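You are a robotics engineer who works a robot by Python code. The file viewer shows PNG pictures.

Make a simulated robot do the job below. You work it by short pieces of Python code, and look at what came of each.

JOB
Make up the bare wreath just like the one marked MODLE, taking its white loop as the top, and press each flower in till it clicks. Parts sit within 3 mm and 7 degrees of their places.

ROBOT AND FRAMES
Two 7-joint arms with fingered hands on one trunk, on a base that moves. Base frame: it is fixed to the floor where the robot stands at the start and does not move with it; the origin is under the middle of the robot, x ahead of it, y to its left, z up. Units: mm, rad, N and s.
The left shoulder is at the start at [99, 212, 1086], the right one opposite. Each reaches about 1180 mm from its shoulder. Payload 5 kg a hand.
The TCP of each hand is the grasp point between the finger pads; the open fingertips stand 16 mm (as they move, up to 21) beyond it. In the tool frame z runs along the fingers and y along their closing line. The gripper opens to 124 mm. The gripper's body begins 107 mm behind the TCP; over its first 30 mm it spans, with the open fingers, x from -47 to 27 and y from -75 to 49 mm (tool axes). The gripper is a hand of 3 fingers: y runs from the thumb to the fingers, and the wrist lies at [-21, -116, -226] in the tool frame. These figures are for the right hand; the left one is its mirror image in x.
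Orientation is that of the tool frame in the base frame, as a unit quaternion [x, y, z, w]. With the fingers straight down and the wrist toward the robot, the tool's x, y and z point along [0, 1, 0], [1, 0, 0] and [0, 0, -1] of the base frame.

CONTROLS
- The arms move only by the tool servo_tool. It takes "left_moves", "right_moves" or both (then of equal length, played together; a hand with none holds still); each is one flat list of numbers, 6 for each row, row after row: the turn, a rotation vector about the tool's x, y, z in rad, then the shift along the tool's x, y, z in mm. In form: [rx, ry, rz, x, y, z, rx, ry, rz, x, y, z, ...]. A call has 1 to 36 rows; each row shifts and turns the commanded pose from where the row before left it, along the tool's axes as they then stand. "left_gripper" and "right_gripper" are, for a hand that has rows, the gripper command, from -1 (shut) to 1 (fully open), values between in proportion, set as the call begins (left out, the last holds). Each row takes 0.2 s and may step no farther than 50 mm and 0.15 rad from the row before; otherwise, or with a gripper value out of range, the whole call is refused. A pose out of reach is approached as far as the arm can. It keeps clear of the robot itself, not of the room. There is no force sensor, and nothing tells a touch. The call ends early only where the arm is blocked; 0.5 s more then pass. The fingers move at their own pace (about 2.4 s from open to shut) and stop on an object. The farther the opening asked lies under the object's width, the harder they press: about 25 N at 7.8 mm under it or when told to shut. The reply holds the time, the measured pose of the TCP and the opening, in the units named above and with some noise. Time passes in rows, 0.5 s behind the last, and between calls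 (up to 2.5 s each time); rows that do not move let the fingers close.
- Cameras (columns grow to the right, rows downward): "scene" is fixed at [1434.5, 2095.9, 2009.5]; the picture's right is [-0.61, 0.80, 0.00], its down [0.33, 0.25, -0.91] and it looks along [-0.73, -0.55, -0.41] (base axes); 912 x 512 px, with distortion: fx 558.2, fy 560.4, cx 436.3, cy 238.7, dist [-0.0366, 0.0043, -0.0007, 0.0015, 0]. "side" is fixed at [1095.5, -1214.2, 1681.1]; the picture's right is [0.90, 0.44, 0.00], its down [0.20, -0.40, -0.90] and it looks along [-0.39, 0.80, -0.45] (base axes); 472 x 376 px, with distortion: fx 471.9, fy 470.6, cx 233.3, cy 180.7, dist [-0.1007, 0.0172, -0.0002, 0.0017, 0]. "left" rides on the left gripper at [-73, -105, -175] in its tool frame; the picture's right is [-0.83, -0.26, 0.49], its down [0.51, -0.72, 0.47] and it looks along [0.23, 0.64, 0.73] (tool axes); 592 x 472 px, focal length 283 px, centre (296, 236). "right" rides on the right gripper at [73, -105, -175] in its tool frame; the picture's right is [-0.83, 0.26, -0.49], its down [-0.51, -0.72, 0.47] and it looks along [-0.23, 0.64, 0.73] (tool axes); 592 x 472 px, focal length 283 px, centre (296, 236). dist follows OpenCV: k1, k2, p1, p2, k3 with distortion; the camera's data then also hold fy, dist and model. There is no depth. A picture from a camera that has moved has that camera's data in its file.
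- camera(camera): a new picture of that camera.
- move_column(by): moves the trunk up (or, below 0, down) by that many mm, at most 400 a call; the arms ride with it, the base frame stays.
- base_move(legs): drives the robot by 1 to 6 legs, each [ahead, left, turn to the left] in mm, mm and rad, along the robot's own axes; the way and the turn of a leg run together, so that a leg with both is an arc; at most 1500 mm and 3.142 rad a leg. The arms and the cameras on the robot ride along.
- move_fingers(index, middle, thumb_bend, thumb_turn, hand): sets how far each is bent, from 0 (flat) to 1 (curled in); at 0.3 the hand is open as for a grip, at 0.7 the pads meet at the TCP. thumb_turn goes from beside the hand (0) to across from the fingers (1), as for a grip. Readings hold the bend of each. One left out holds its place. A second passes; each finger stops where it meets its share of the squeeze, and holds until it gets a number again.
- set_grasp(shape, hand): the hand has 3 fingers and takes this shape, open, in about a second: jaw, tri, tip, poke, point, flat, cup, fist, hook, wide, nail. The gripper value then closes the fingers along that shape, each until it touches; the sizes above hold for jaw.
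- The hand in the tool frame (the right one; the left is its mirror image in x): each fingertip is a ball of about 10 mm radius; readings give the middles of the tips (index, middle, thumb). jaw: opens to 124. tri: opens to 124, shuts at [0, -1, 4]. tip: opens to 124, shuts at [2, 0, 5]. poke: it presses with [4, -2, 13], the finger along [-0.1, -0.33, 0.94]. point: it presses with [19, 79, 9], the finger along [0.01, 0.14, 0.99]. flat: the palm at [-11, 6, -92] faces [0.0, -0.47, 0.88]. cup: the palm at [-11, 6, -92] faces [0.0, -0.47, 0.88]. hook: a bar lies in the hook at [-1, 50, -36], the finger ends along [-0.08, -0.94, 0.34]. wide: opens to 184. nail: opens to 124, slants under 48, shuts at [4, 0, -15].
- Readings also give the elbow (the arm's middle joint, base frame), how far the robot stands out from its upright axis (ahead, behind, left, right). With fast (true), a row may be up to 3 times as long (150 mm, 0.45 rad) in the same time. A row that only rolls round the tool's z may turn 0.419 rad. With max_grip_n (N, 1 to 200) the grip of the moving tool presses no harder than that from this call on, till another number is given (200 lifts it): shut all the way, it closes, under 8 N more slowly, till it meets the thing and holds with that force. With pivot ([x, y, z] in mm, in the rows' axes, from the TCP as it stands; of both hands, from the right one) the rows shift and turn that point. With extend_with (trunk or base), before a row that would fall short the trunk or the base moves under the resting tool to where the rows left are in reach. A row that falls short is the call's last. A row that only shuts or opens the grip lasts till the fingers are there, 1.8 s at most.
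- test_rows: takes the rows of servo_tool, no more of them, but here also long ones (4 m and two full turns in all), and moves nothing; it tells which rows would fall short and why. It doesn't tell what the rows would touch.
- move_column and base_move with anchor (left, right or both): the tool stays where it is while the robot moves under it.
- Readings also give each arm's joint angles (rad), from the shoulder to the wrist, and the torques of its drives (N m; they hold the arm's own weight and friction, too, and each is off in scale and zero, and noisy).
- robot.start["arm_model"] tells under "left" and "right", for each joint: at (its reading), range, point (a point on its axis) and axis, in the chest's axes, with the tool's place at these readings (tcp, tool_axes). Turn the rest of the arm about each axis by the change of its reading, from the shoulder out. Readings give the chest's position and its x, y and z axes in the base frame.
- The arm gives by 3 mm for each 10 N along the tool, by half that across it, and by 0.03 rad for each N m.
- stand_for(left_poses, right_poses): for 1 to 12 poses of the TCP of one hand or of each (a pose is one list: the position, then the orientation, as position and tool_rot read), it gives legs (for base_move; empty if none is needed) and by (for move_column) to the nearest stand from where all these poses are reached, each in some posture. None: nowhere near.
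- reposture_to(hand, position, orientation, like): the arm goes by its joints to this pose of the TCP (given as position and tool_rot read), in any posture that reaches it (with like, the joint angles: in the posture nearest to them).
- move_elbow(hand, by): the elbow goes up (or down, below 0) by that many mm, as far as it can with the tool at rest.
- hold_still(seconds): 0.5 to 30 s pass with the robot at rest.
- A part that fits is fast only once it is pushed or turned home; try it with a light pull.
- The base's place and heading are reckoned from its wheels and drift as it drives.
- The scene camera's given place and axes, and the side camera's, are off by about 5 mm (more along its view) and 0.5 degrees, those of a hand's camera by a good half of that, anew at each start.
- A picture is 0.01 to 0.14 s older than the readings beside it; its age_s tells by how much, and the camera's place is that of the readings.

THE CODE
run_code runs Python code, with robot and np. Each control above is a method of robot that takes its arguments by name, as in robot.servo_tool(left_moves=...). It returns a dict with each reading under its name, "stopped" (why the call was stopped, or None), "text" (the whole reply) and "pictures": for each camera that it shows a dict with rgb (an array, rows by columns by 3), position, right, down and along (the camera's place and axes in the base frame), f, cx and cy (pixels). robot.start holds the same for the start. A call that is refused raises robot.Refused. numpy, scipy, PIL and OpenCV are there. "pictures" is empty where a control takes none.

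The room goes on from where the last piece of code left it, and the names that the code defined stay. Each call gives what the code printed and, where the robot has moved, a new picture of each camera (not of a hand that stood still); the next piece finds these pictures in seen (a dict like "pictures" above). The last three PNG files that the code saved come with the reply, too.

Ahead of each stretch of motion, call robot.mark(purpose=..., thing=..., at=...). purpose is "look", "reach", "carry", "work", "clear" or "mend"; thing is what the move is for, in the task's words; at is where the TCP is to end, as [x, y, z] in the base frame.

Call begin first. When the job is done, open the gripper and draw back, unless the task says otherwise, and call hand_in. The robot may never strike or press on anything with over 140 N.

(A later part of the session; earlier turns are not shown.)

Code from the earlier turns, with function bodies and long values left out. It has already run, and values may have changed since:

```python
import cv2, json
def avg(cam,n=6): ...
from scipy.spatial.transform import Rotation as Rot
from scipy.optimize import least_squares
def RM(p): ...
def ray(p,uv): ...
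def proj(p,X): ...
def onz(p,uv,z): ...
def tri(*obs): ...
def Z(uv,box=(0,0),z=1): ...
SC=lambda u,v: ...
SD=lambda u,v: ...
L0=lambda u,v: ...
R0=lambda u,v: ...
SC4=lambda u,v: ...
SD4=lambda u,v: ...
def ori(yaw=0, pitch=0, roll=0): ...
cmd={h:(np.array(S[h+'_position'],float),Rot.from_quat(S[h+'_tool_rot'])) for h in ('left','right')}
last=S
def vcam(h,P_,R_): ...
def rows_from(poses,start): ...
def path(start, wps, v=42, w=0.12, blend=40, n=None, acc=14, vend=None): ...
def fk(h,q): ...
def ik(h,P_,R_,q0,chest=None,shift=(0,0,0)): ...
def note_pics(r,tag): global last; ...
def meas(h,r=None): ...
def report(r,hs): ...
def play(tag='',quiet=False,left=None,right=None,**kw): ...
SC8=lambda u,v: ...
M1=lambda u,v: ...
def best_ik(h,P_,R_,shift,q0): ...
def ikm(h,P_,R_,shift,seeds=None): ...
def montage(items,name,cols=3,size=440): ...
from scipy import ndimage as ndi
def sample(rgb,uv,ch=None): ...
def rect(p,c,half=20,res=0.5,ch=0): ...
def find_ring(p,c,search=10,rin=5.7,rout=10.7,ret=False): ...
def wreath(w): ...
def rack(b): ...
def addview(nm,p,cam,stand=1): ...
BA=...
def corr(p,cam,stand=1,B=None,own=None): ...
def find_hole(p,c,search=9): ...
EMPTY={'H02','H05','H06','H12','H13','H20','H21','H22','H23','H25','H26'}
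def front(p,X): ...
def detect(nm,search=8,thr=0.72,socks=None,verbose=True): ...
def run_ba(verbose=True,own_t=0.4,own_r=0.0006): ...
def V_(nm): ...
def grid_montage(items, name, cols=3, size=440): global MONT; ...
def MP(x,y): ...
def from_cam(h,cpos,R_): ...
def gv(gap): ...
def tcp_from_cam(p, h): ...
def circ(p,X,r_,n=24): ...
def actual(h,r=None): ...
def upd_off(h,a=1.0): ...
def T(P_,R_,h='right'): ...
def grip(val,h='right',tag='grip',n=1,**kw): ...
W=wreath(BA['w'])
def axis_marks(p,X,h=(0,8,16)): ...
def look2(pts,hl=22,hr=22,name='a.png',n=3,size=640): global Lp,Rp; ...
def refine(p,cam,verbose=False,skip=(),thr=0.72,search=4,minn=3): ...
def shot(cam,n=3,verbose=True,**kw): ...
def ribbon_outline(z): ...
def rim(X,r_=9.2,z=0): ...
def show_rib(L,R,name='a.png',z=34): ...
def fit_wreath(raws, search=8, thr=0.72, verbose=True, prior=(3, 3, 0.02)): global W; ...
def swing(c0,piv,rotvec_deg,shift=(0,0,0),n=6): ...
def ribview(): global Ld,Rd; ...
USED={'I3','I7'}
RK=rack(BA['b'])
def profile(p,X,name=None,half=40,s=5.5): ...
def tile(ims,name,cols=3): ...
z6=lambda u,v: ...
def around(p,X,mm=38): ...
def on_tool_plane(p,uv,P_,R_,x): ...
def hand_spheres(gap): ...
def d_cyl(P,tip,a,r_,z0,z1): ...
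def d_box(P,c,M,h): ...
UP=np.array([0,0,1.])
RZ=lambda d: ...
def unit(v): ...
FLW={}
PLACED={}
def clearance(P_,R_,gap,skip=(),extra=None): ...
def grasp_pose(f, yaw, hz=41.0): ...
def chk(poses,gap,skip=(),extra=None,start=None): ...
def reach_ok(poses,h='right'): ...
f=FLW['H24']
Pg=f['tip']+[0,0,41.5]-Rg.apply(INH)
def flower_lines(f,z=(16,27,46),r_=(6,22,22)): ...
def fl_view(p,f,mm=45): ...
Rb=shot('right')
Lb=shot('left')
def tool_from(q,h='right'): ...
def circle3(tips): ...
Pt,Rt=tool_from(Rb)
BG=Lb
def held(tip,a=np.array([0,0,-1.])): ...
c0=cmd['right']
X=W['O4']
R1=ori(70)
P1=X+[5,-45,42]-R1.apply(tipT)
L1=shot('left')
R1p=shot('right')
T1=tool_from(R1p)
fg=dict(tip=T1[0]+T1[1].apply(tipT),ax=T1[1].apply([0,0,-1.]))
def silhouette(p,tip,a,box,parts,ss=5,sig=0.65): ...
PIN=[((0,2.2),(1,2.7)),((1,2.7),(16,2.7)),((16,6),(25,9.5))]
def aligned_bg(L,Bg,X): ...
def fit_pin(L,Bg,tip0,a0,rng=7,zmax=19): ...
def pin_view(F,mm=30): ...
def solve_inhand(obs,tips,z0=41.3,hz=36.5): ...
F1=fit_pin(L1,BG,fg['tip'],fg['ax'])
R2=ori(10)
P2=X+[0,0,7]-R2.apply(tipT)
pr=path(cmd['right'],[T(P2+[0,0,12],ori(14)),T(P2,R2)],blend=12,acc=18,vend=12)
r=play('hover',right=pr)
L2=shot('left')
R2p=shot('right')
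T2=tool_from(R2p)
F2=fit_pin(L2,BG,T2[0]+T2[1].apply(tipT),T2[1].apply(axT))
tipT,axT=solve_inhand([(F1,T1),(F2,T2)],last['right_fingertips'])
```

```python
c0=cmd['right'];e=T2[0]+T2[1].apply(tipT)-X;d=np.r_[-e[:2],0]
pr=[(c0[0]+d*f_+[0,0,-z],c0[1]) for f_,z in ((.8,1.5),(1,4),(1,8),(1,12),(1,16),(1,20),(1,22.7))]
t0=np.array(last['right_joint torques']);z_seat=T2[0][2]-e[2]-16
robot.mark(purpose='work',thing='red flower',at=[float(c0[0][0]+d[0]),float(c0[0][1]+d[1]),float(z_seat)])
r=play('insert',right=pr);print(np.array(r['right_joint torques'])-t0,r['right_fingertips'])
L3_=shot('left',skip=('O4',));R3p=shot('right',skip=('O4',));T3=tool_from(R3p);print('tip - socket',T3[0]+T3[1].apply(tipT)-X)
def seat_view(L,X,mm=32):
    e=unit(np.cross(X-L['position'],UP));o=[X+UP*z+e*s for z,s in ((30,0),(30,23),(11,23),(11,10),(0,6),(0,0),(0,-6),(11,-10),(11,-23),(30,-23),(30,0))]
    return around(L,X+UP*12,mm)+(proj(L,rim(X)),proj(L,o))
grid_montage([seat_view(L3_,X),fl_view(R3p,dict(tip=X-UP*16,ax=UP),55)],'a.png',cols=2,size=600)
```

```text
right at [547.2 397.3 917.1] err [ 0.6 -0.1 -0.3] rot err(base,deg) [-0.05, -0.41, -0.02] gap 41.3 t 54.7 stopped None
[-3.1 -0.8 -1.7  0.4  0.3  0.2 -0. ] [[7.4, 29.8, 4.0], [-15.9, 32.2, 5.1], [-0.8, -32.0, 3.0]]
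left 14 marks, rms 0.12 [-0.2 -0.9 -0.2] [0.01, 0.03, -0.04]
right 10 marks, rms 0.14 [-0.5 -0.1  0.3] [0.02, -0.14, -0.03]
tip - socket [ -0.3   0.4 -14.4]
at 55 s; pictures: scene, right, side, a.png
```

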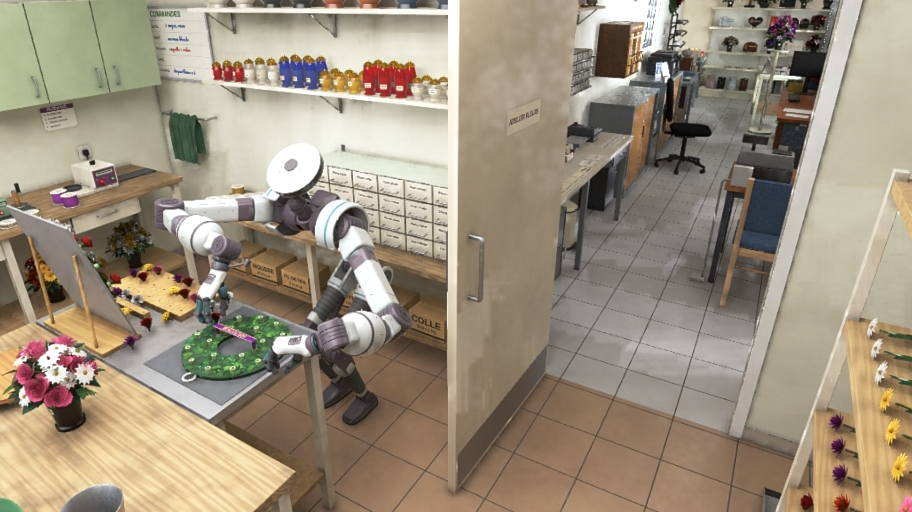

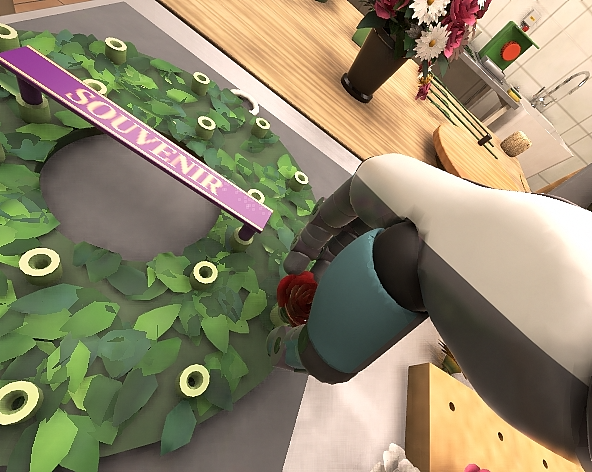

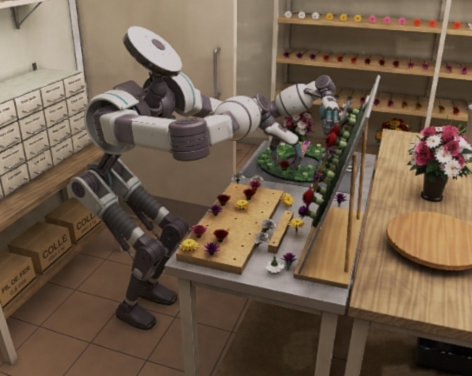

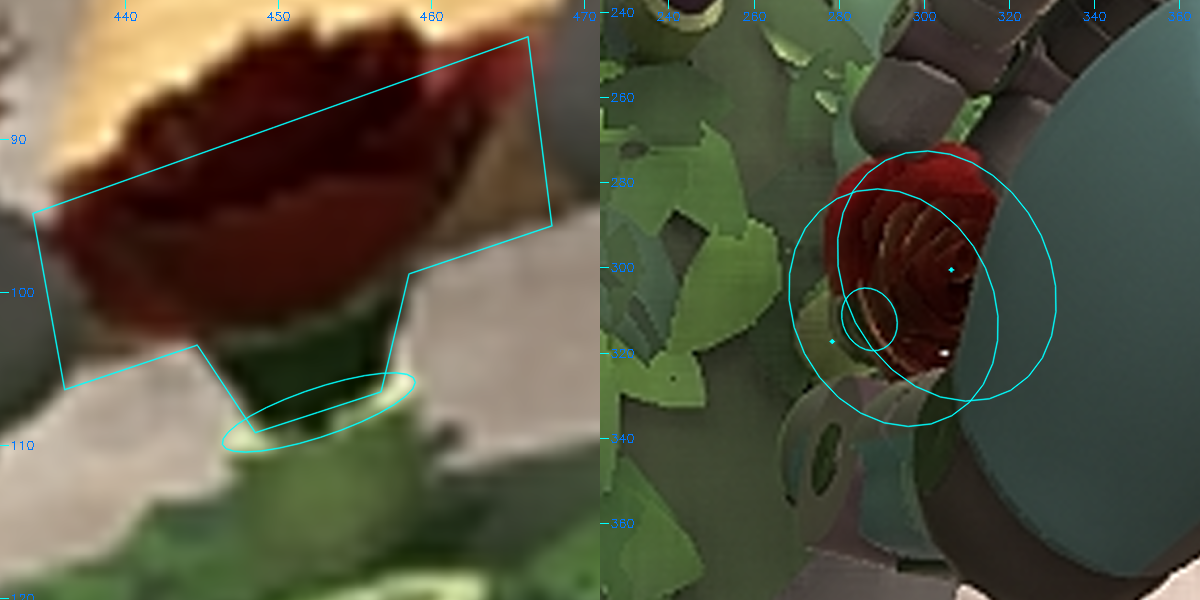

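```python
c0=cmd['right']
r=play('press',right=[(c0[0]+[0,0,-z],c0[1]) for z in (2,3.5,4.2)]);print(np.array(r['right_joint torques'])-t0,r['right_fingertips'])
L4_=shot('left',skip=('O4',));R4p=shot('right',skip=('O4',));T4=tool_from(R4p);print('tip - socket',T4[0]+T4[1].apply(tipT)-X)
def shift_of(A_,B_,c,h=9):
    # subpixel shift of patch round c from picture A_ to B_
    a=cv2.getRectSubPix(A_['rgb'].astype(np.float32),(2*h+1,2*h+1),(float(c[0]),float(c[1])))
    def res(s):
        b=cv2.getRectSubPix(B_['rgb'].astype(np.float32),(2*h+1,2*h+1),(float(c[0]+s[0]),float(c[1]+s[1])));g=(a*b).sum()/(b*b).sum();return (a-g*b).ravel()
    return least_squares(res,[0.01,0.01],diff_step=None,x_scale=1,jac=lambda s:np.c_[(res(s+[.2,0])-res(s-[.2,0]))/.4,(res(s+[0,.2])-res(s-[0,.2]))/.4]).x
np.set_printoptions(precision=2)
print('head px shift',shift_of(L3_,L4_,proj(L3_,X+UP*20),7),'socket px shift',shift_of(L3_,L4_,proj(L3_,W['I4']),7),'px per mm',proj(L3_,X)-proj(L3_,X+UP))
np.set_printoptions(precision=1)
grid_montage([seat_view(L4_,X),fl_view(R4p,dict(tip=X-UP*16,ax=UP),55)],'a.png',cols=2,size=600)
```

```text
right at [547.6 399.  916.1] err [1.  1.6 2.9] rot err(base,deg) [-0.12, -0.5, -0.02] gap 41.8 t 55.6 stopped None
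[-8.9 -1.4 -4.   0.8  0.8  0.  -0.1] [[7.4, 29.8, 4.0], [-15.7, 31.2, 4.6], [-0.8, -32.0, 3.0]]
left 14 marks, rms 0.10 [ 0.9 -1.5 -0.7] [0.01, -0.01, -0.01]
right 10 marks, rms 0.15 [ 0.1  1.2 -0.8] [0.04, -0.15, 0.02]
tip - socket [  0.1   0.1 -15.3]
head px shift [-0.36  0.83] socket px shift [-0.17  0.3 ] px per mm [0.09 0.6 ]
at 56 s; pictures: scene, side, a.png
```

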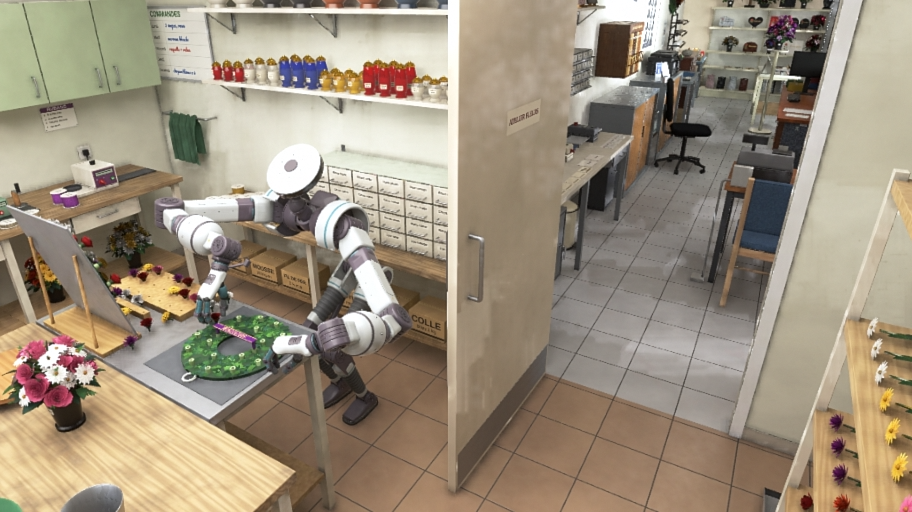

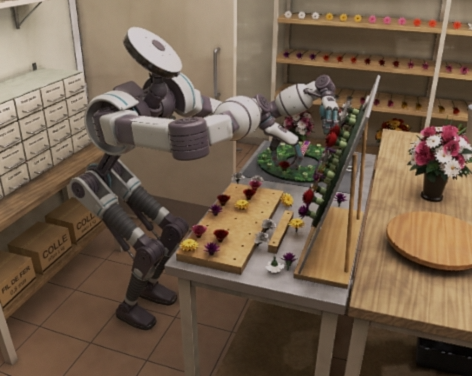

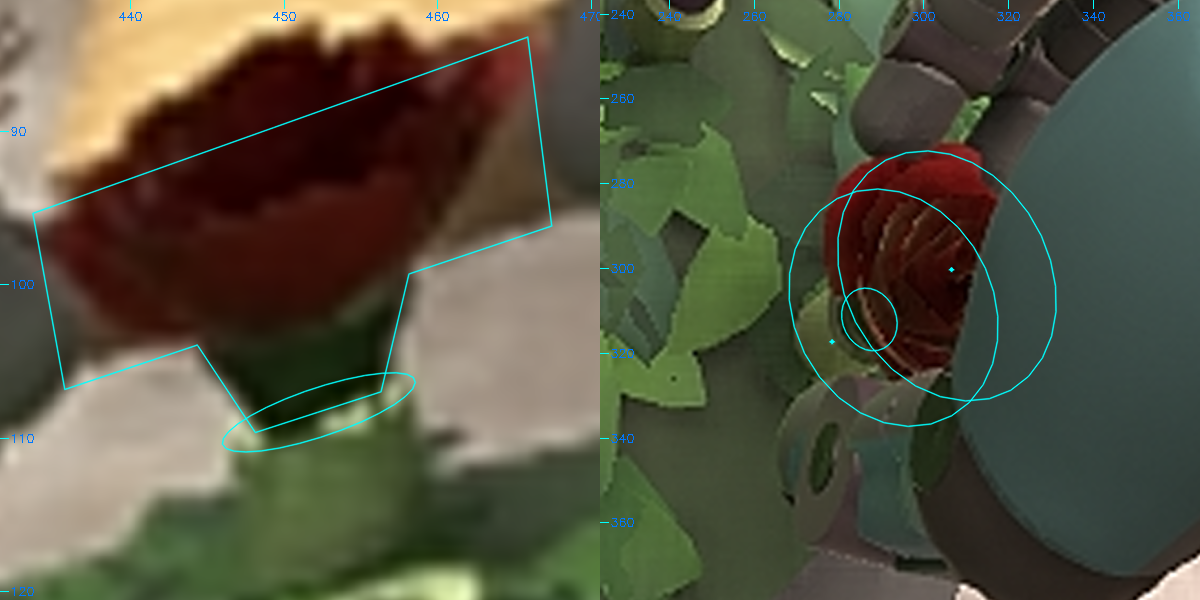

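```python
c0=cmd['right'];z0=c0[0][2]
r=play('pull',right=[(c0[0]+[0,0,z],c0[1]) for z in (3,5.2,6.4)]);print(np.array(r['right_joint torques'])-t0,r['right_fingertips'])
L5_=shot('left',skip=('O4',));R5p=shot('right',skip=('O4',));T5=tool_from(R5p);print('tip - socket',T5[0]+T5[1].apply(tipT)-X)
np.set_printoptions(precision=2)
print('head px shift',shift_of(L4_,L5_,proj(L3_,X+UP*20),7),'socket px shift',shift_of(L4_,L5_,proj(L3_,W['I4']),7),'own socket',shift_of(L4_,L5_,proj(L3_,X-UP*9),4),'rack',shift_of(L4_,L5_,(500,60),9))
np.set_printoptions(precision=1)
grid_montage([seat_view(L5_,X),fl_view(R5p,dict(tip=X-UP*16,ax=UP),55)],'a.png',cols=2,size=600)
```

```text
right at [547.7 397.7 918.9] err [ 1.1  0.3 -0.7] rot err(base,deg) [-0.13, -0.34, -0.02] gap 41.7 t 56.6 stopped None
[-0.5 -0.1  1.3  0.   0.   0.4  0.1] [[7.4, 29.8, 4.0], [-15.7, 31.2, 4.6], [1.0, -31.3, 2.7]]
left 14 marks, rms 0.13 [ 1.  -1.3  0.5] [-0.05, -0.03, -0.06]
right 10 marks, rms 0.13 [0.2 0.5 0.1] [0.03, -0.13, -0.02]
tip - socket [ -0.1   0.1 -14.8]
head px shift [ 0.58 -0.28] socket px shift [ 0.31 -0.24] own socket [ 0.03 -0.09] rack [ 0.27 -0.12]
at 57 s; pictures: scene, side, a.png
```

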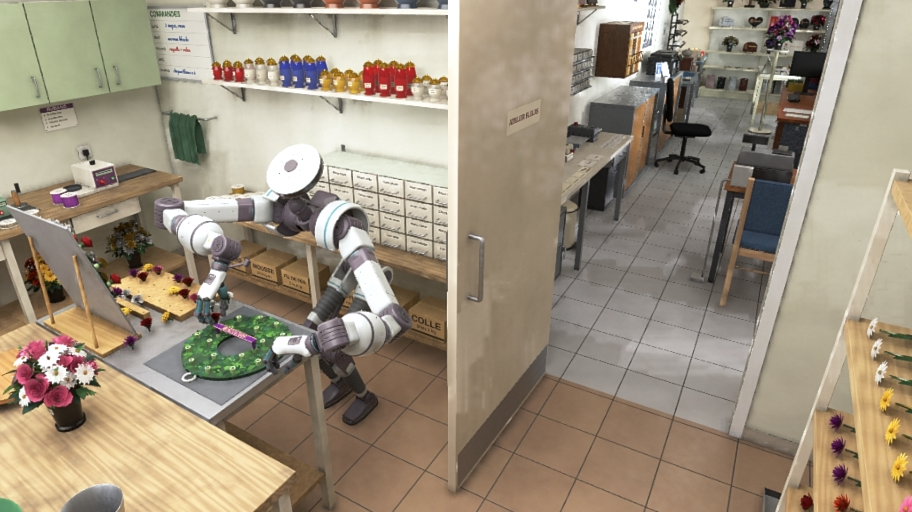

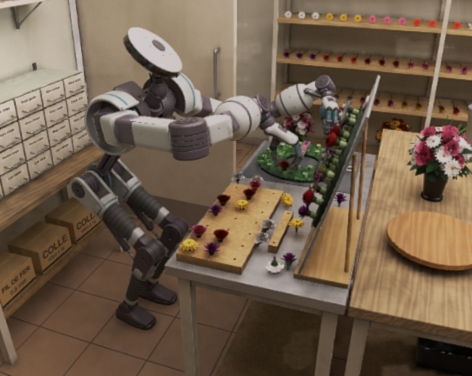

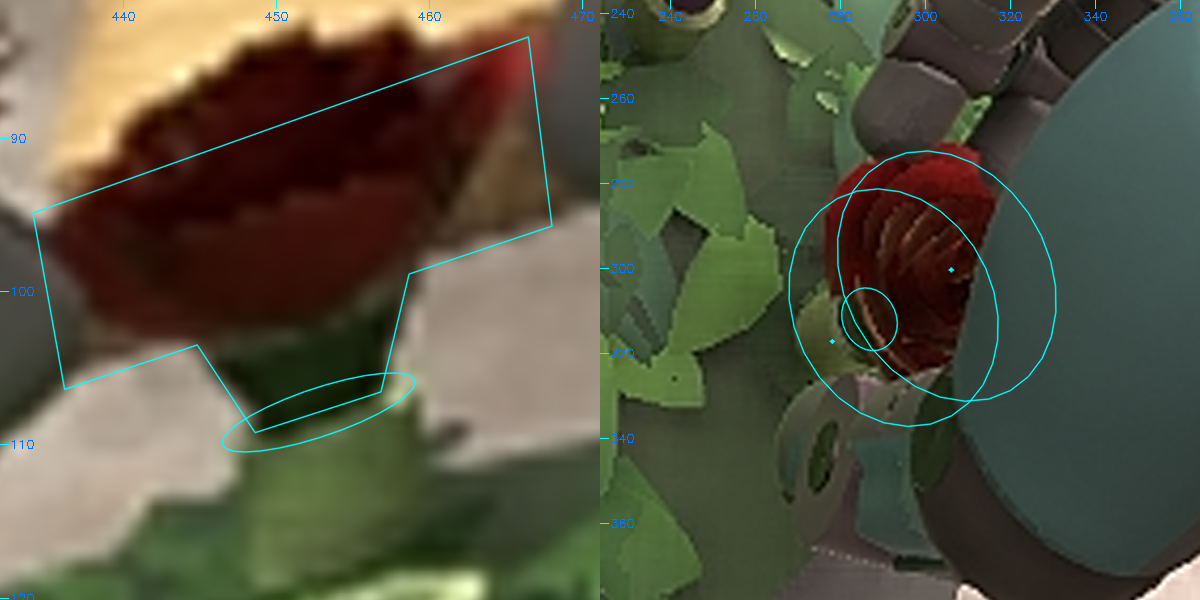

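```python
c0=cmd['right']
r=play('pull2',right=[(c0[0]+[0,0,z],c0[1]) for z in (1.8,3)]);print(np.array(r['right_joint torques'])-t0,r['right_fingertips'])
L6_=shot('left',skip=('O4',));R6p=shot('right',skip=('O4',));T6=tool_from(R6p);print('tip - socket',T6[0]+T6[1].apply(tipT)-X)
np.set_printoptions(precision=2)
print('head px shift',shift_of(L5_,L6_,proj(L3_,X+UP*20),7),'socket px shift',shift_of(L5_,L6_,proj(L3_,W['I4']),7),'own socket',shift_of(L5_,L6_,proj(L3_,X-UP*9),4),'rack',shift_of(L5_,L6_,(500,60),9))
np.set_printoptions(precision=1)
grid_montage([seat_view(L6_,X),fl_view(R6p,dict(tip=X-UP*16,ax=UP),55)],'a.png',cols=2,size=600)
```

```text
right at [546.9 398.  921.8] err [ 0.3  0.6 -0.8] rot err(base,deg) [0.03, -0.32, 0.23] gap 41.7 t 57.3 stopped None
[ 0.8 -0.3  0.7 -1.9 -0.3 -0.1 -0.1] [[7.4, 29.8, 4.0], [-15.7, 31.2, 4.6], [-0.2, -32.5, 3.8]]
left 13 marks, rms 0.25 [ 1.6 -2.2  1. ] [-0.24, -0.06, 0.1]
right 10 marks, rms 0.33 [-0.3  1.5  1. ] [0.07, -0.08, -0.15]
tip - socket [ -0.3  -0.1 -12.6]
head px shift [-0.06 -1.98] socket px shift [-0.02 -1.78] own socket [-1.02 -0.12] rack [-0.05 -0.14]
at 57 s; pictures: scene, right, side, a.png
```

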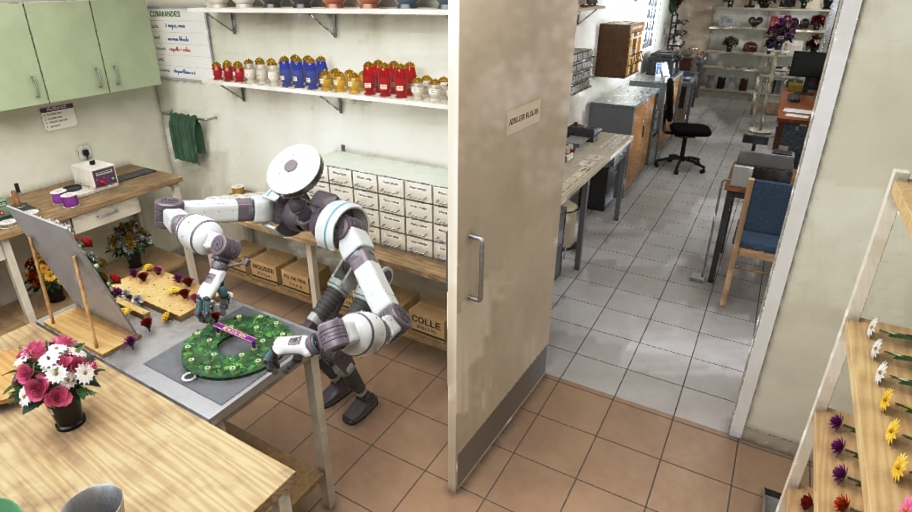

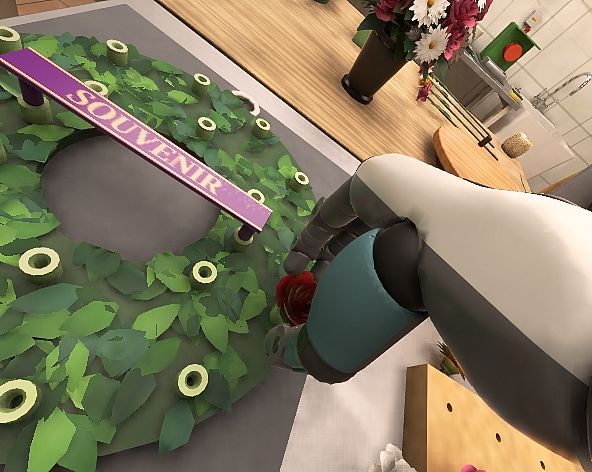

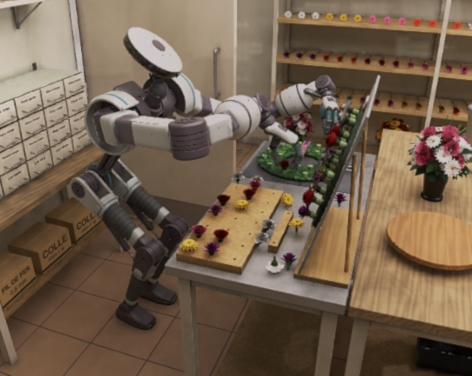

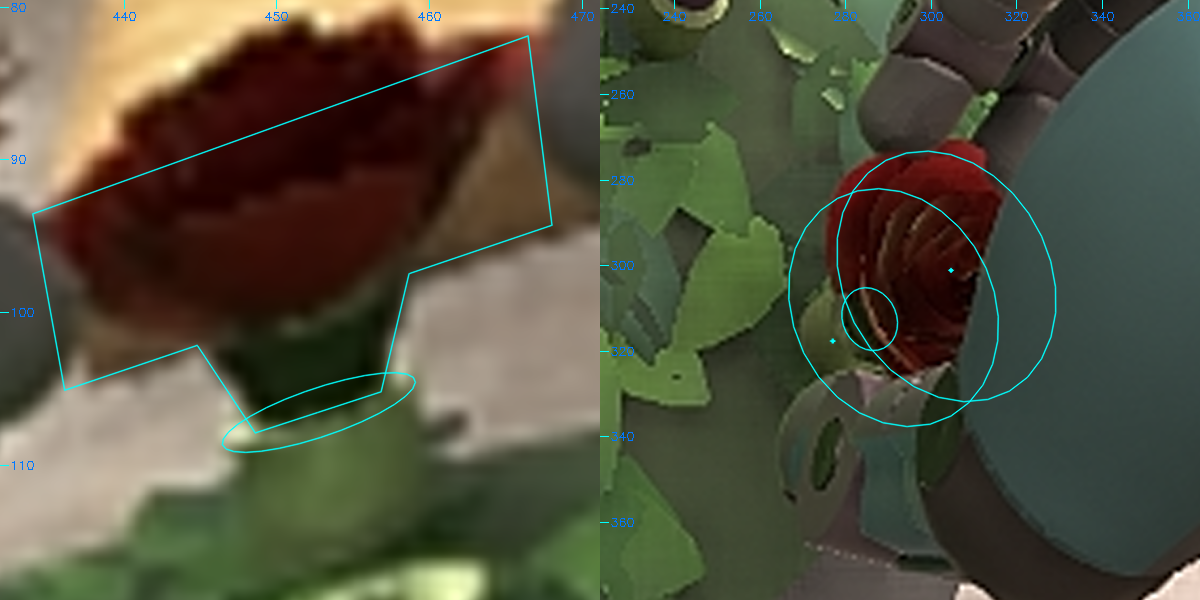

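```python
PL=15.3
for k in FLW:
    if k[0]=='H': FLW[k]['tip']=RK[k]-[0,0,PL]
INH=np.array([-6.0,0.6,0]);GZ=43.5;GOPEN=63;GSHUT=34
def uncorr(q,cam):
    c=BA[cam];M=Rot.from_rotvec(c[3:]).as_matrix()@RM(q);pos=q['position']-M.T@c[:3]
    p=dict(q);p.update(position=pos,right=M[0],down=M[1],along=M[2]);return p
LREF=uncorr(L2,'left')
def left_raw(n=3):
    p=avg('left',n)
    if np.linalg.norm(p['position']-LREF['position'])<5:
        for k in('position','right','down','along'): p[k]=LREF[k]
    return p
def both(verbose=False,prior=(1.5,1.5,0.01),n=3):
    w0=BA['w'].copy()
    L,R_=fit_wreath([(left_raw(n),'left'),(avg('right',n),'right')],search=6,verbose=verbose,prior=prior)
    d=BA['w']-w0;print(' wreath',BA['w'][:2],'%.2f'%np.degrees(BA['w'][3]),'moved',d[:2])
    return L,R_
def leave_rows(up=46,hold=2):
    c0=cmd['right'];return [c0]*hold+[(c0[0]+UP*z,c0[1]) for z in (8,24)],(c0[0]+UP*up,c0[1])
def goto_pick(k,Rg,Pg=None,via=(),zt=985,first=True,app=None,back=52,go=True,gopen=None):
    global CUR
    gopen=gopen or GOPEN
    f=FLW[k]
    if Pg is None: Pg=f['tip']+f['ax']*GZ-Rg.apply(INH)
    app=UP if app is None else np.array(app,float)
    pre,top=leave_rows(62) if first else ([],None)
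    st=pre[-1] if pre else cmd['right']
    Pa=Pg+app*back
    wps=([top] if top else [])+list(via)
    a=wps[-1][0] if wps else st[0]
    if not via and np.linalg.norm((Pa-a)[:2])>120:
        d=unit(np.r_[(a-Pa)[:2],0]);m=Pa+d*45;m[2]=max(Pa[2]+12,zt-5);wps.append((m,Rg))
    wps+=[T(Pa,Rg),T(Pg,Rg)]
    pr=pre+path(st,wps,blend=26,acc=24 if pre else 14,vend=8)
    c=chk(pr[len(pre):],gopen,skip=(k,'rack'),start=st);c2=min(float((np.min(d_cyl(p[0]+p[1].apply(hand_spheres(gopen)[:,:3]),f['tip'],f['ax'],23,27,46)-hand_spheres(gopen)[:,3]))) for p in pr)
    ok=reach_ok(pr);print(k,'rows',len(pr),'clear',c,'own %.1f'%c2,ok)
    if not(ok and go and c[0]>1.5): return False
    robot.mark(purpose='reach',thing=f['col']+' flower',at=Pg.tolist())
    r=play('at '+k,right=pr,right_gripper=gv(gopen),max_grip_n=25)
    L,R_=both();Tt=tool_from(R_)
    CUR=dict(k=k,f=f,Pg=Pg,Rg=Rg,BG=L,Rpre=R_,Tpre=Tt)
    print(' head in tool',Tt[1].inv().apply(f['tip']+f['ax']*39-Tt[0]),'elbow',r['right_elbow'],'q',r['right_joint angles'])
    return True
def setdown(z):
    c0=cmd['right'];play('set down',quiet=True,right=[(np.r_[c0[0][:2],z],c0[1])])
robot.mark(purpose='clear',thing='red flower',at=(cmd['right'][0]+UP*55).tolist())
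setdown(918.0)
PLACED['O4']='red';USED.add('O4')
goto_pick('H15',ori(22))
grid_montage([fl_view(CUR['Rpre'],CUR['f'],55),seat_view(CUR['BG'],W['O4'])],'a.png',cols=2,size=450)
```

```text
H15 rows 16 clear (18.4, 'O4', 0) own 8.9 True
right at [515.1 127.3 915.9] err [ 1.2 -0.5 -1. ] rot err(base,deg) [0.0, 0.0, -0.08] gap 62.8 t 62.5 stopped None
 wreath [571.3 548.8] 6.75 moved [-0.1  0.1]
 head in tool [-7.4  1.4  4.4] elbow [211.5, -328.3, 1127.2] q [2.347, 1.11, -1.609, 2.283, 1.194, -1.162, 0.892]
at 62 s; pictures: scene, right, side, a.png
```

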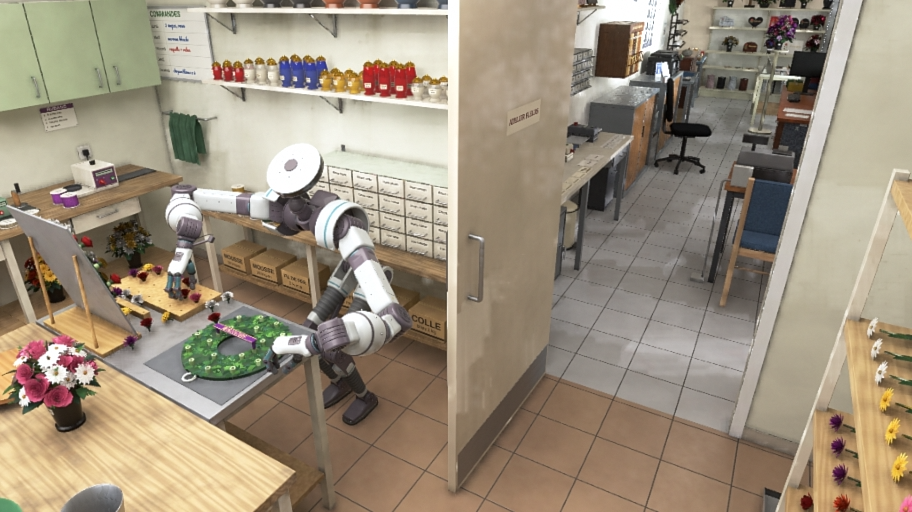

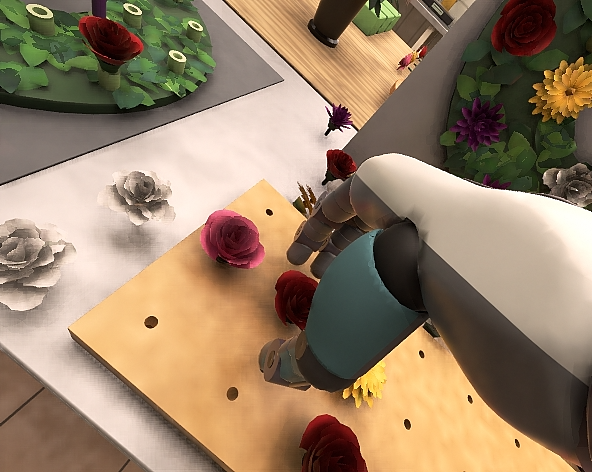

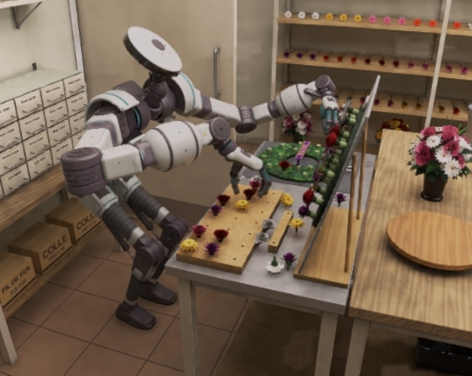

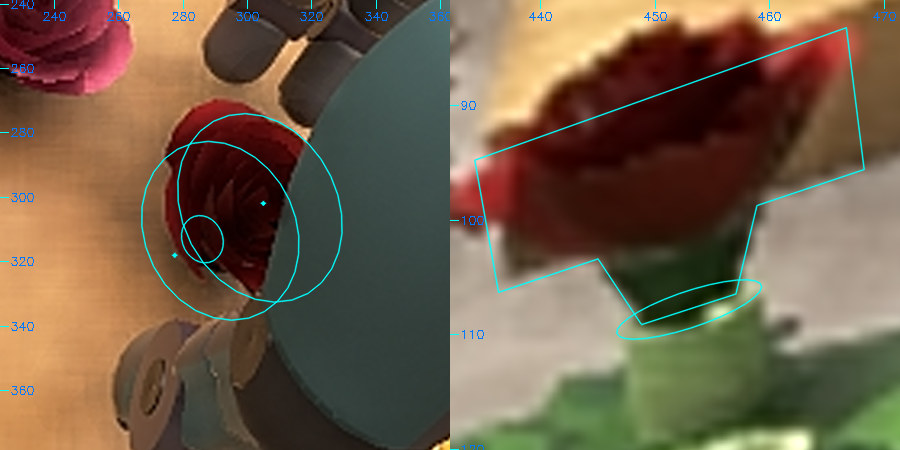

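```python
def close_grip(gshut=None):
    r=play('close',quiet=True,right=[cmd['right']],right_gripper=gv(gshut or GSHUT),max_grip_n=25)
    L,R_=both(n=2);Tt=tool_from(R_);f=CUR['f'];c,rad=circle3(r['right_fingertips'])
    CUR.update(Tg=Tt,tip0=Tt[1].inv().apply(f['tip']-Tt[0]),ax0=Tt[1].inv().apply(f['ax']),Rgrip=R_,BG=L,obs=[])
    print(' gap',r['right_finger_gap'],'circle',c,round(rad,1),'tip in tool',CUR['tip0'],'tips',r['right_fingertips'])
    CUR['tipT'],CUR['axT']=solve2(sig=CUR.get('sig',1.0))
    return 38<r['right_finger_gap']<50
def solve2(sig=1.0,verbose=True):
    tips=np.array(last['right_fingertips']);t0,a0=CUR['tip0'],CUR['ax0'];b1=unit(np.cross(a0,[0,1,0]));b2=np.cross(a0,b1)
    def un(x): return x[:3],unit(a0+b1*x[3]+b2*x[4])
    def res(x):
        tip,a=un(x);r_=[]
        for F,(Pt,Rt) in CUR['obs']:
            tw=Pt+Rt.apply(tip);aw=Rt.apply(a);d=np.linalg.norm(tw-F['L']['position'])/450
            r_+=[(tw-F['tip'])@F['e1']/(.3*d+.1),(tw-F['tip'])@F['e2']/(.45*d+.2),np.cross(aw,F['ax'])@F['v']/np.radians(3)]
        v=tips-tip;rr=np.linalg.norm(v-np.outer(v@a,a),axis=1)
        return np.r_[r_,(rr-x[5])/0.8,(x[5]-32.7)/1.0,(tip-t0)/np.array([sig,sig,1.3]),x[3:5]/np.radians(4*sig)]
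    s=least_squares(res,np.r_[t0,0,0,32.7]);tip,a=un(s.x);sd=np.sqrt(np.diag(np.linalg.inv(s.jac.T@s.jac)))
    if verbose: print(' in hand: tip',tip,'sd',sd[:3],'axis*57',a*57.3,'cost %.1f'%s.cost)
    CUR['cost']=s.cost
    return tip,a
def upright(Rn,axT):
    # smallest turn of Rn that makes the held flower vertical
    a=Rn.apply(axT);v=np.cross(a,UP);s=np.linalg.norm(v)
    return (Rot.from_rotvec(v/s*np.arctan2(s,a[2])) if s>1e-9 else Rot.identity())*Rn
def place_scan(sk,yaws=range(-20,111,10)):
    out=[]
    for y in yaws:
        R_=ori(y);out.append((y,round(clearance(W[sk]-UP*PL-R_.apply([-6,0.6,43]),R_,GOPEN,skip=('sockets',))[0])))
    return out
def observe(rng=7):
    L,R_=both();Tt=tool_from(R_)
    F=fit_pin(L,CUR['BG'],Tt[0]+Tt[1].apply(CUR['tipT']),Tt[1].apply(CUR['axT']),rng=rng);print(' pin fit',F['x'],'q %.2f'%F['q'])
    CUR['obs'].append((F,Tt));CUR['tipT'],CUR['axT']=solve2(sig=CUR.get('sig',1.0));CUR.update(Th=Tt,Lh=L,Rh=R_,F=F)
    return F
def carry(sk,Rn,via=(),lift=(5,14,27),liftdir=None,hov=7,zt=985,mid=None,go=True):
    f=CUR['f'];k=CUR['k'];c0=cmd['right'];X=W[sk];tipT=CUR['tipT'];CUR['sk']=sk
    ld=UP if liftdir is None else np.array(liftdir,float)
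    Rn=upright(Rn,CUR['axT']);Ph=X+UP*hov-Rn.apply(tipT)
    pre=[(c0[0]+ld*z,c0[1]) for z in lift];st=pre[-1] if pre else c0
    top=c0[0]+ld*max(zt-c0[0][2],50)
    wps=([] if via else [(top,c0[1])])+list(via)
    Pa=Ph.copy();Pa[2]=max(zt+8,Ph[2]+45)
    wps+=[T(Pa,Rn),T(Ph,Rn)]
    pr=pre+path(st,wps,blend=26,acc=20,vend=9)
    c=chk(pr[len(pre):],44,skip=(k,'sockets'),extra=held(tipT,CUR['axT']),start=st);ok=reach_ok(pr);print(sk,'rows',len(pr),'clear',c,ok)
    if not(ok and go and c[0]>1.5): return False
    if k in FLW: del FLW[k]
    if k[0]=='H': EMPTY.add(k)
    robot.mark(purpose='carry',thing=f['col']+' flower',at=Ph.tolist())
    r=play('hover '+sk,right=pr);USED.add(sk)
    print(' gap',r['right_finger_gap'],'elbow',r['right_elbow'],'q',r['right_joint angles'])
    F=observe();Tt=CUR['Th'];e=Tt[0]+Tt[1].apply(CUR['tipT'])-W[sk]
    print(' tip - socket',e,'axis*57',Tt[1].apply(CUR['axT'])*57.3)
    return F['q']<0.8 and CUR['cost']<6 and np.linalg.norm(e[:2])<7 and 3<e[2]<14
def insert(over=5.0):
    sk=CUR['sk'];X=W[sk];Tt=CUR['Th'];c0=cmd['right'];tw=Tt[0]+Tt[1].apply(CUR['tipT']);e=tw-X
    Q=upright(Tt[1],CUR['axT'])*Tt[1].inv()
    if Q.magnitude()<np.radians(1.5): Q=Rot.identity()
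    base=c0[0]+(tw+Q.apply(Tt[0]-tw)-Tt[0]);d=np.r_[-e[:2],0];Rn=Q*c0[1];h=e[2]
    zs=[h*.25,h*.6,h+1,h+5,h+9.5,h+13.5,h+PL+over*.4,h+PL+over*.8,h+PL+over]
    pr=[(base+d*(0.85 if i==0 else 1)-UP*z,Rn) for i,z in enumerate(zs)]
    CUR['zseat']=base[2]-h-PL;t0=np.array(last['right_joint torques']);CUR['t0']=t0
    robot.mark(purpose='work',thing=CUR['f']['col']+' flower',at=(base+d-UP*(h+PL)).tolist())
    r=play('press '+sk,right=pr)
    L,R_=both();Tt=tool_from(R_);e=Tt[0]+Tt[1].apply(CUR['tipT'])-W[sk];CUR.update(Lp=L,Rp=R_,Tp=Tt)
    F_=force(np.array(r['right_joint torques'])-t0)
    print(' pressed: tip - socket',e,'force',F_,'gap',r['right_finger_gap'],'flower slip px',shift_of(CUR['Rh'],R_,(293,300),9))
    return -PL-2.2<e[2]<-PL+1.5 and np.linalg.norm(e[:2])<2.5 and F_[2]>11
def force(dt):
    q=np.array(last['right_joint angles']);CA=np.array(last['chest axes']).T
    J=np.array([(CA@(fk('right',q+1e-4*np.eye(7)[i])[0]-fk('right',q)[0]))/1e-4/1000 for i in range(7)])
    w=np.array([1,1,1,1,2,2,2.])
    return -np.linalg.solve((J*w[:,None]).T@(J*w[:,None])+0.02*np.diag([1,1,0]),(J*w[:,None]).T@(dt*w))
def pull(up=4.5):
    sk=CUR['sk'];X=W[sk];c0=cmd['right'];z1=CUR['zseat']+up;z0=c0[0][2]
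    r=play('pull '+sk,quiet=True,right=[(np.r_[c0[0][:2],z0+(z1-z0)*t],c0[1]) for t in (.4,.75,1)])
    L=avg('left',3);Rr=avg('right',2);Lp=CUR['Lp'];ppm=np.linalg.norm(proj(Lp,X)-proj(Lp,X+UP));dn=unit(proj(Lp,X+UP)-proj(Lp,X))
    tov=unit(np.r_[(Lp['position']-X)[:2],0])
    hs=max(int(9*ppm),6)
    a=shift_of2(Lp,L,proj(Lp,X+UP*18),hs)@dn/ppm;b=shift_of2(Lp,L,proj(Lp,X-UP*13+tov*14),hs)@dn/ppm
    own=shift_of2(CUR['Rp'],Rr,(215,330),22)
    print(' pull: flower rose %.1f mm, wreath beside it rose %.1f mm'%(a,b),'own view of wreath moved px',own,'force',force(np.array(r['right_joint torques'])-CUR['t0']))
    Lq=dict(Lp);Lq['rgb']=L['rgb'];CUR['Lq']=Lq
    return a,b
def shift_of2(A_,B_,c,h=9,s=7):
    u,v=int(round(c[0])),int(round(c[1]));pad=lambda im:np.pad(im,((40,40),(40,40),(0,0)),mode='edge').astype(np.float32)
    a=pad(A_['rgb'])[v+40-h:v+41+h,u+40-h:u+41+h];b=pad(B_['rgb'])[v+40-h-s:v+41+h+s,u+40-h-s:u+41+h+s]
    sc=cv2.matchTemplate(b,a,cv2.TM_CCOEFF_NORMED);i,j=np.unravel_index(sc[1:-1,1:-1].argmax(),(2*s-1,2*s-1));i+=1;j+=1
    di=.5*(sc[i-1,j]-sc[i+1,j])/(sc[i-1,j]-2*sc[i,j]+sc[i+1,j]);dj=.5*(sc[i,j-1]-sc[i,j+1])/(sc[i,j-1]-2*sc[i,j]+sc[i,j+1])
    return np.array([j-s+dj,i-s+di])
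print(place_scan('O2'))
ok=close_grip() and carry('O2',ori(22))
print(ok)
grid_montage([pin_view(CUR['F'])+(proj(CUR['Lh'],rim(W[CUR['sk']])),)],'a.png',cols=1,size=450)
```

```text
[(-20, 44), (-10, 44), (0, 44), (10, 44), (20, 44), (30, 44), (40, 44), (50, 44), (60, 44), (70, 44), (80, 44), (90, 44), (100, 44), (110, 44)]
 wreath [571.3 548.7] 6.76 moved [-0.  -0.1]
 gap 43.3 circle [-6.5  0.6] 32.4 tip in tool [-7.4  1.5 43.3] tips [[8.9, 29.2, 4.4], [-15.9, 31.7, 5.9], [1.1, -30.9, 2.5]]
 in hand: tip [-7.3  1.4 43.3] sd [0.9 0.9 1.3] axis*57 [  0.9  -1.1 -57.3] cost 0.1
O2 rows 17 clear (17.4, 'rack', 0) True
right at [694.  457.1 942.8] err [ 0.6  0.3 -0.8] rot err(base,deg) [-0.11, -0.08, -0.14] gap 42.1 t 67.6 stopped None
 gap 42.1 elbow [431.3, -13.7, 1157.8] q [2.344, 0.288, -1.599, 1.55, 1.211, -1.194, 0.981]
 wreath [570.7 549.3] 6.74 moved [-0.6  0.6]
 pin fit [ 0.4  1.1 -2. ] q 0.22
 in hand: tip [-7.7  1.  42.6] sd [0.9 0.4 0.7] axis*57 [ -1.   -1.3 -57.3] cost 0.8
 tip - socket [-1.6  0.9  7.1] axis*57 [ 0.5 -1.8 57.3]
True
at 68 s; pictures: scene, right, side, a.png
```

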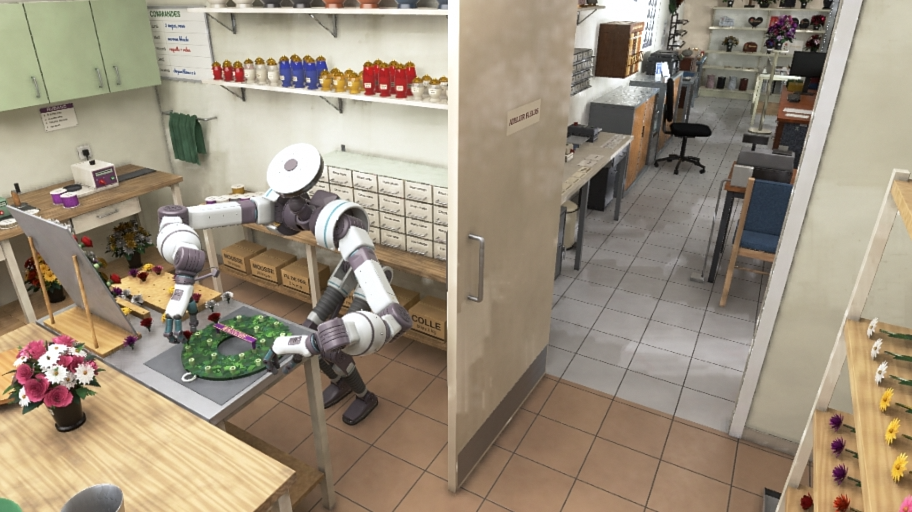

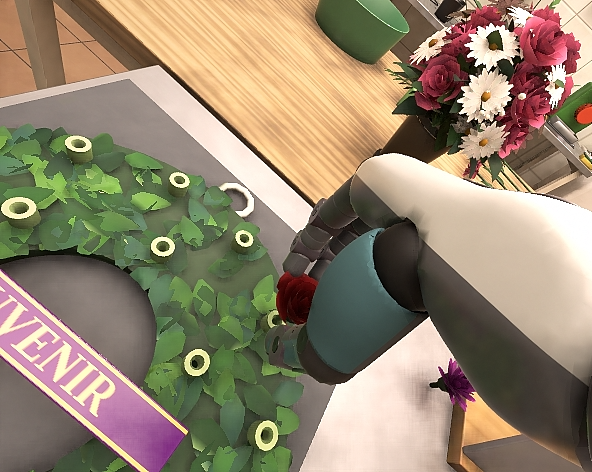

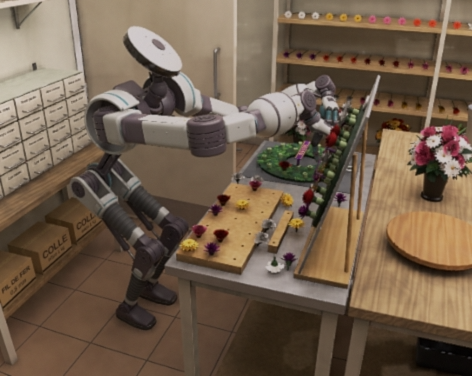

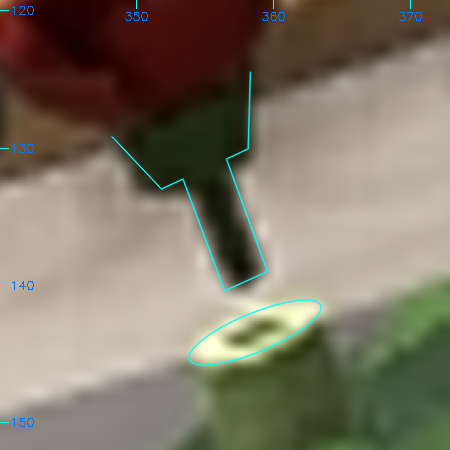

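```python
CUR['axT']=unit(CUR['axT']+np.array([0,0,-1.]))
ok=insert();print(ok)
if ok: pull()
def end_view(name='a.png'):
    X=W[CUR['sk']];it=[pin_view(CUR['F'])+(proj(CUR['Lh'],rim(X)),),seat_view(CUR['Lp'],X)]
    if 'Lq' in CUR: it.append(seat_view(CUR['Lq'],X))
    grid_montage(it,name,cols=3,size=330)
end_view()
```

```text
right at [695.2 456.5 919.6] err [0.2 0.6 3.4] rot err(base,deg) [-0.05, -0.4, 0.01] gap 42.2 t 69.8 stopped None
 wreath [571.7 548.8] 6.69 moved [ 1.  -0.5]
 pressed: tip - socket [ -0.2   0.1 -15.7] force [-4.5 -1.4  7.4] gap 42.2 flower slip px [-0.1  0.4]
False
at 70 s; pictures: scene, right, side, a.png
```

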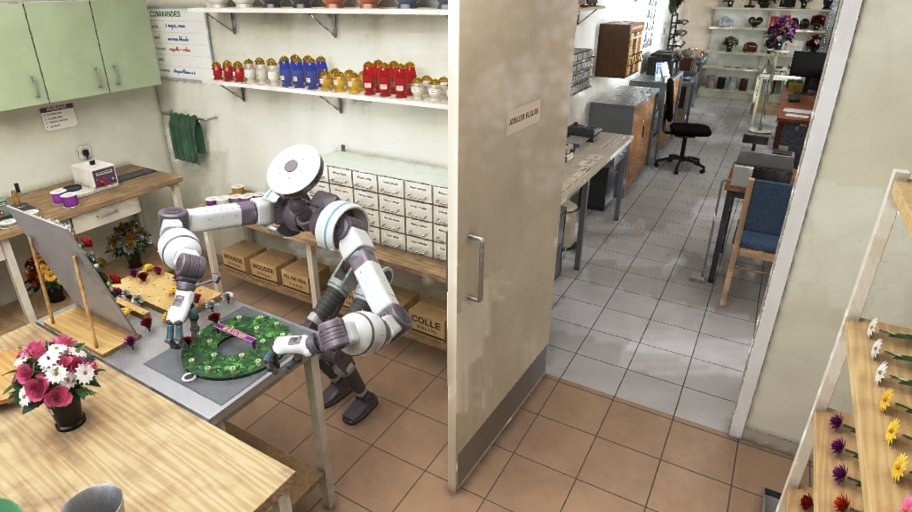

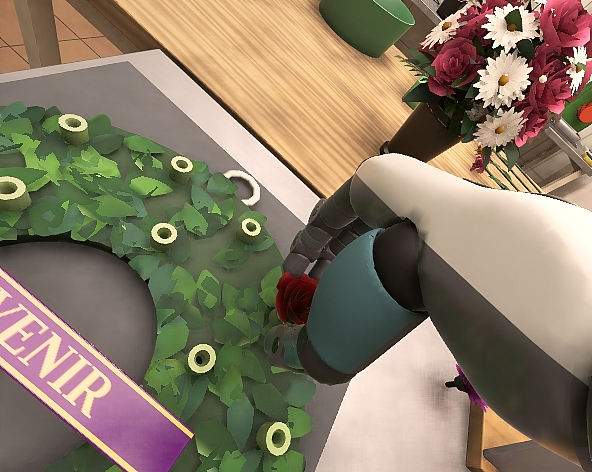

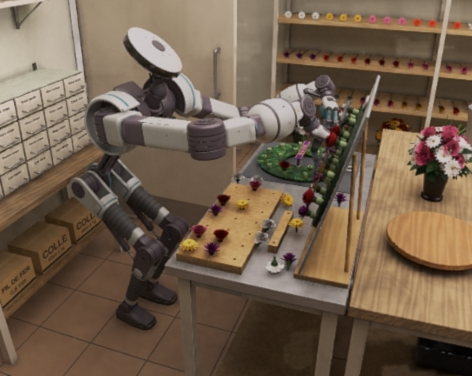

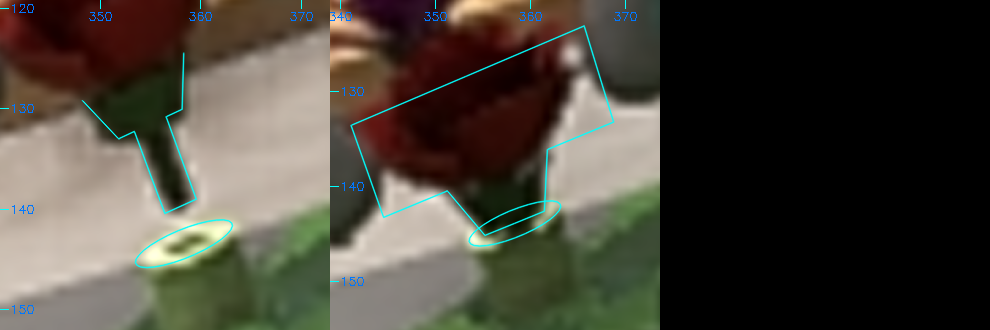

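```python
def press_more(d=2.0):
    c0=cmd['right'];r=play('press more',right=[(c0[0]-UP*d*t,c0[1]) for t in (.7,1)])
    L,R_=both();Tt=tool_from(R_);e=Tt[0]+Tt[1].apply(CUR['tipT'])-W[CUR['sk']];CUR.update(Lp=L,Rp=R_,Tp=Tt)
    print(' pressed: tip - socket',e,'force',force(np.array(r['right_joint torques'])-CUR['t0']),'flower slip px',shift_of2(CUR['Rh'],R_,(293,300),9))
press_more();pull();end_view()
```

```text
right at [695.  456.5 919.4] err [0.  0.6 5.2] rot err(base,deg) [0.05, -0.46, -0.24] gap 42.5 t 70.2 stopped None
 wreath [571.7 548.7] 6.71 moved [ 0. -0.]
 pressed: tip - socket [ -0.3   0.3 -15.9] force [-2.6 -0.1 10.3] flower slip px [0.  0.3]
 pull: flower rose 3.7 mm, wreath beside it rose 3.9 mm own view of wreath moved px [0.2 0.6] force [ 0.2  0.4 -3.8]
at 71 s; pictures: scene, right, side, a.png
```

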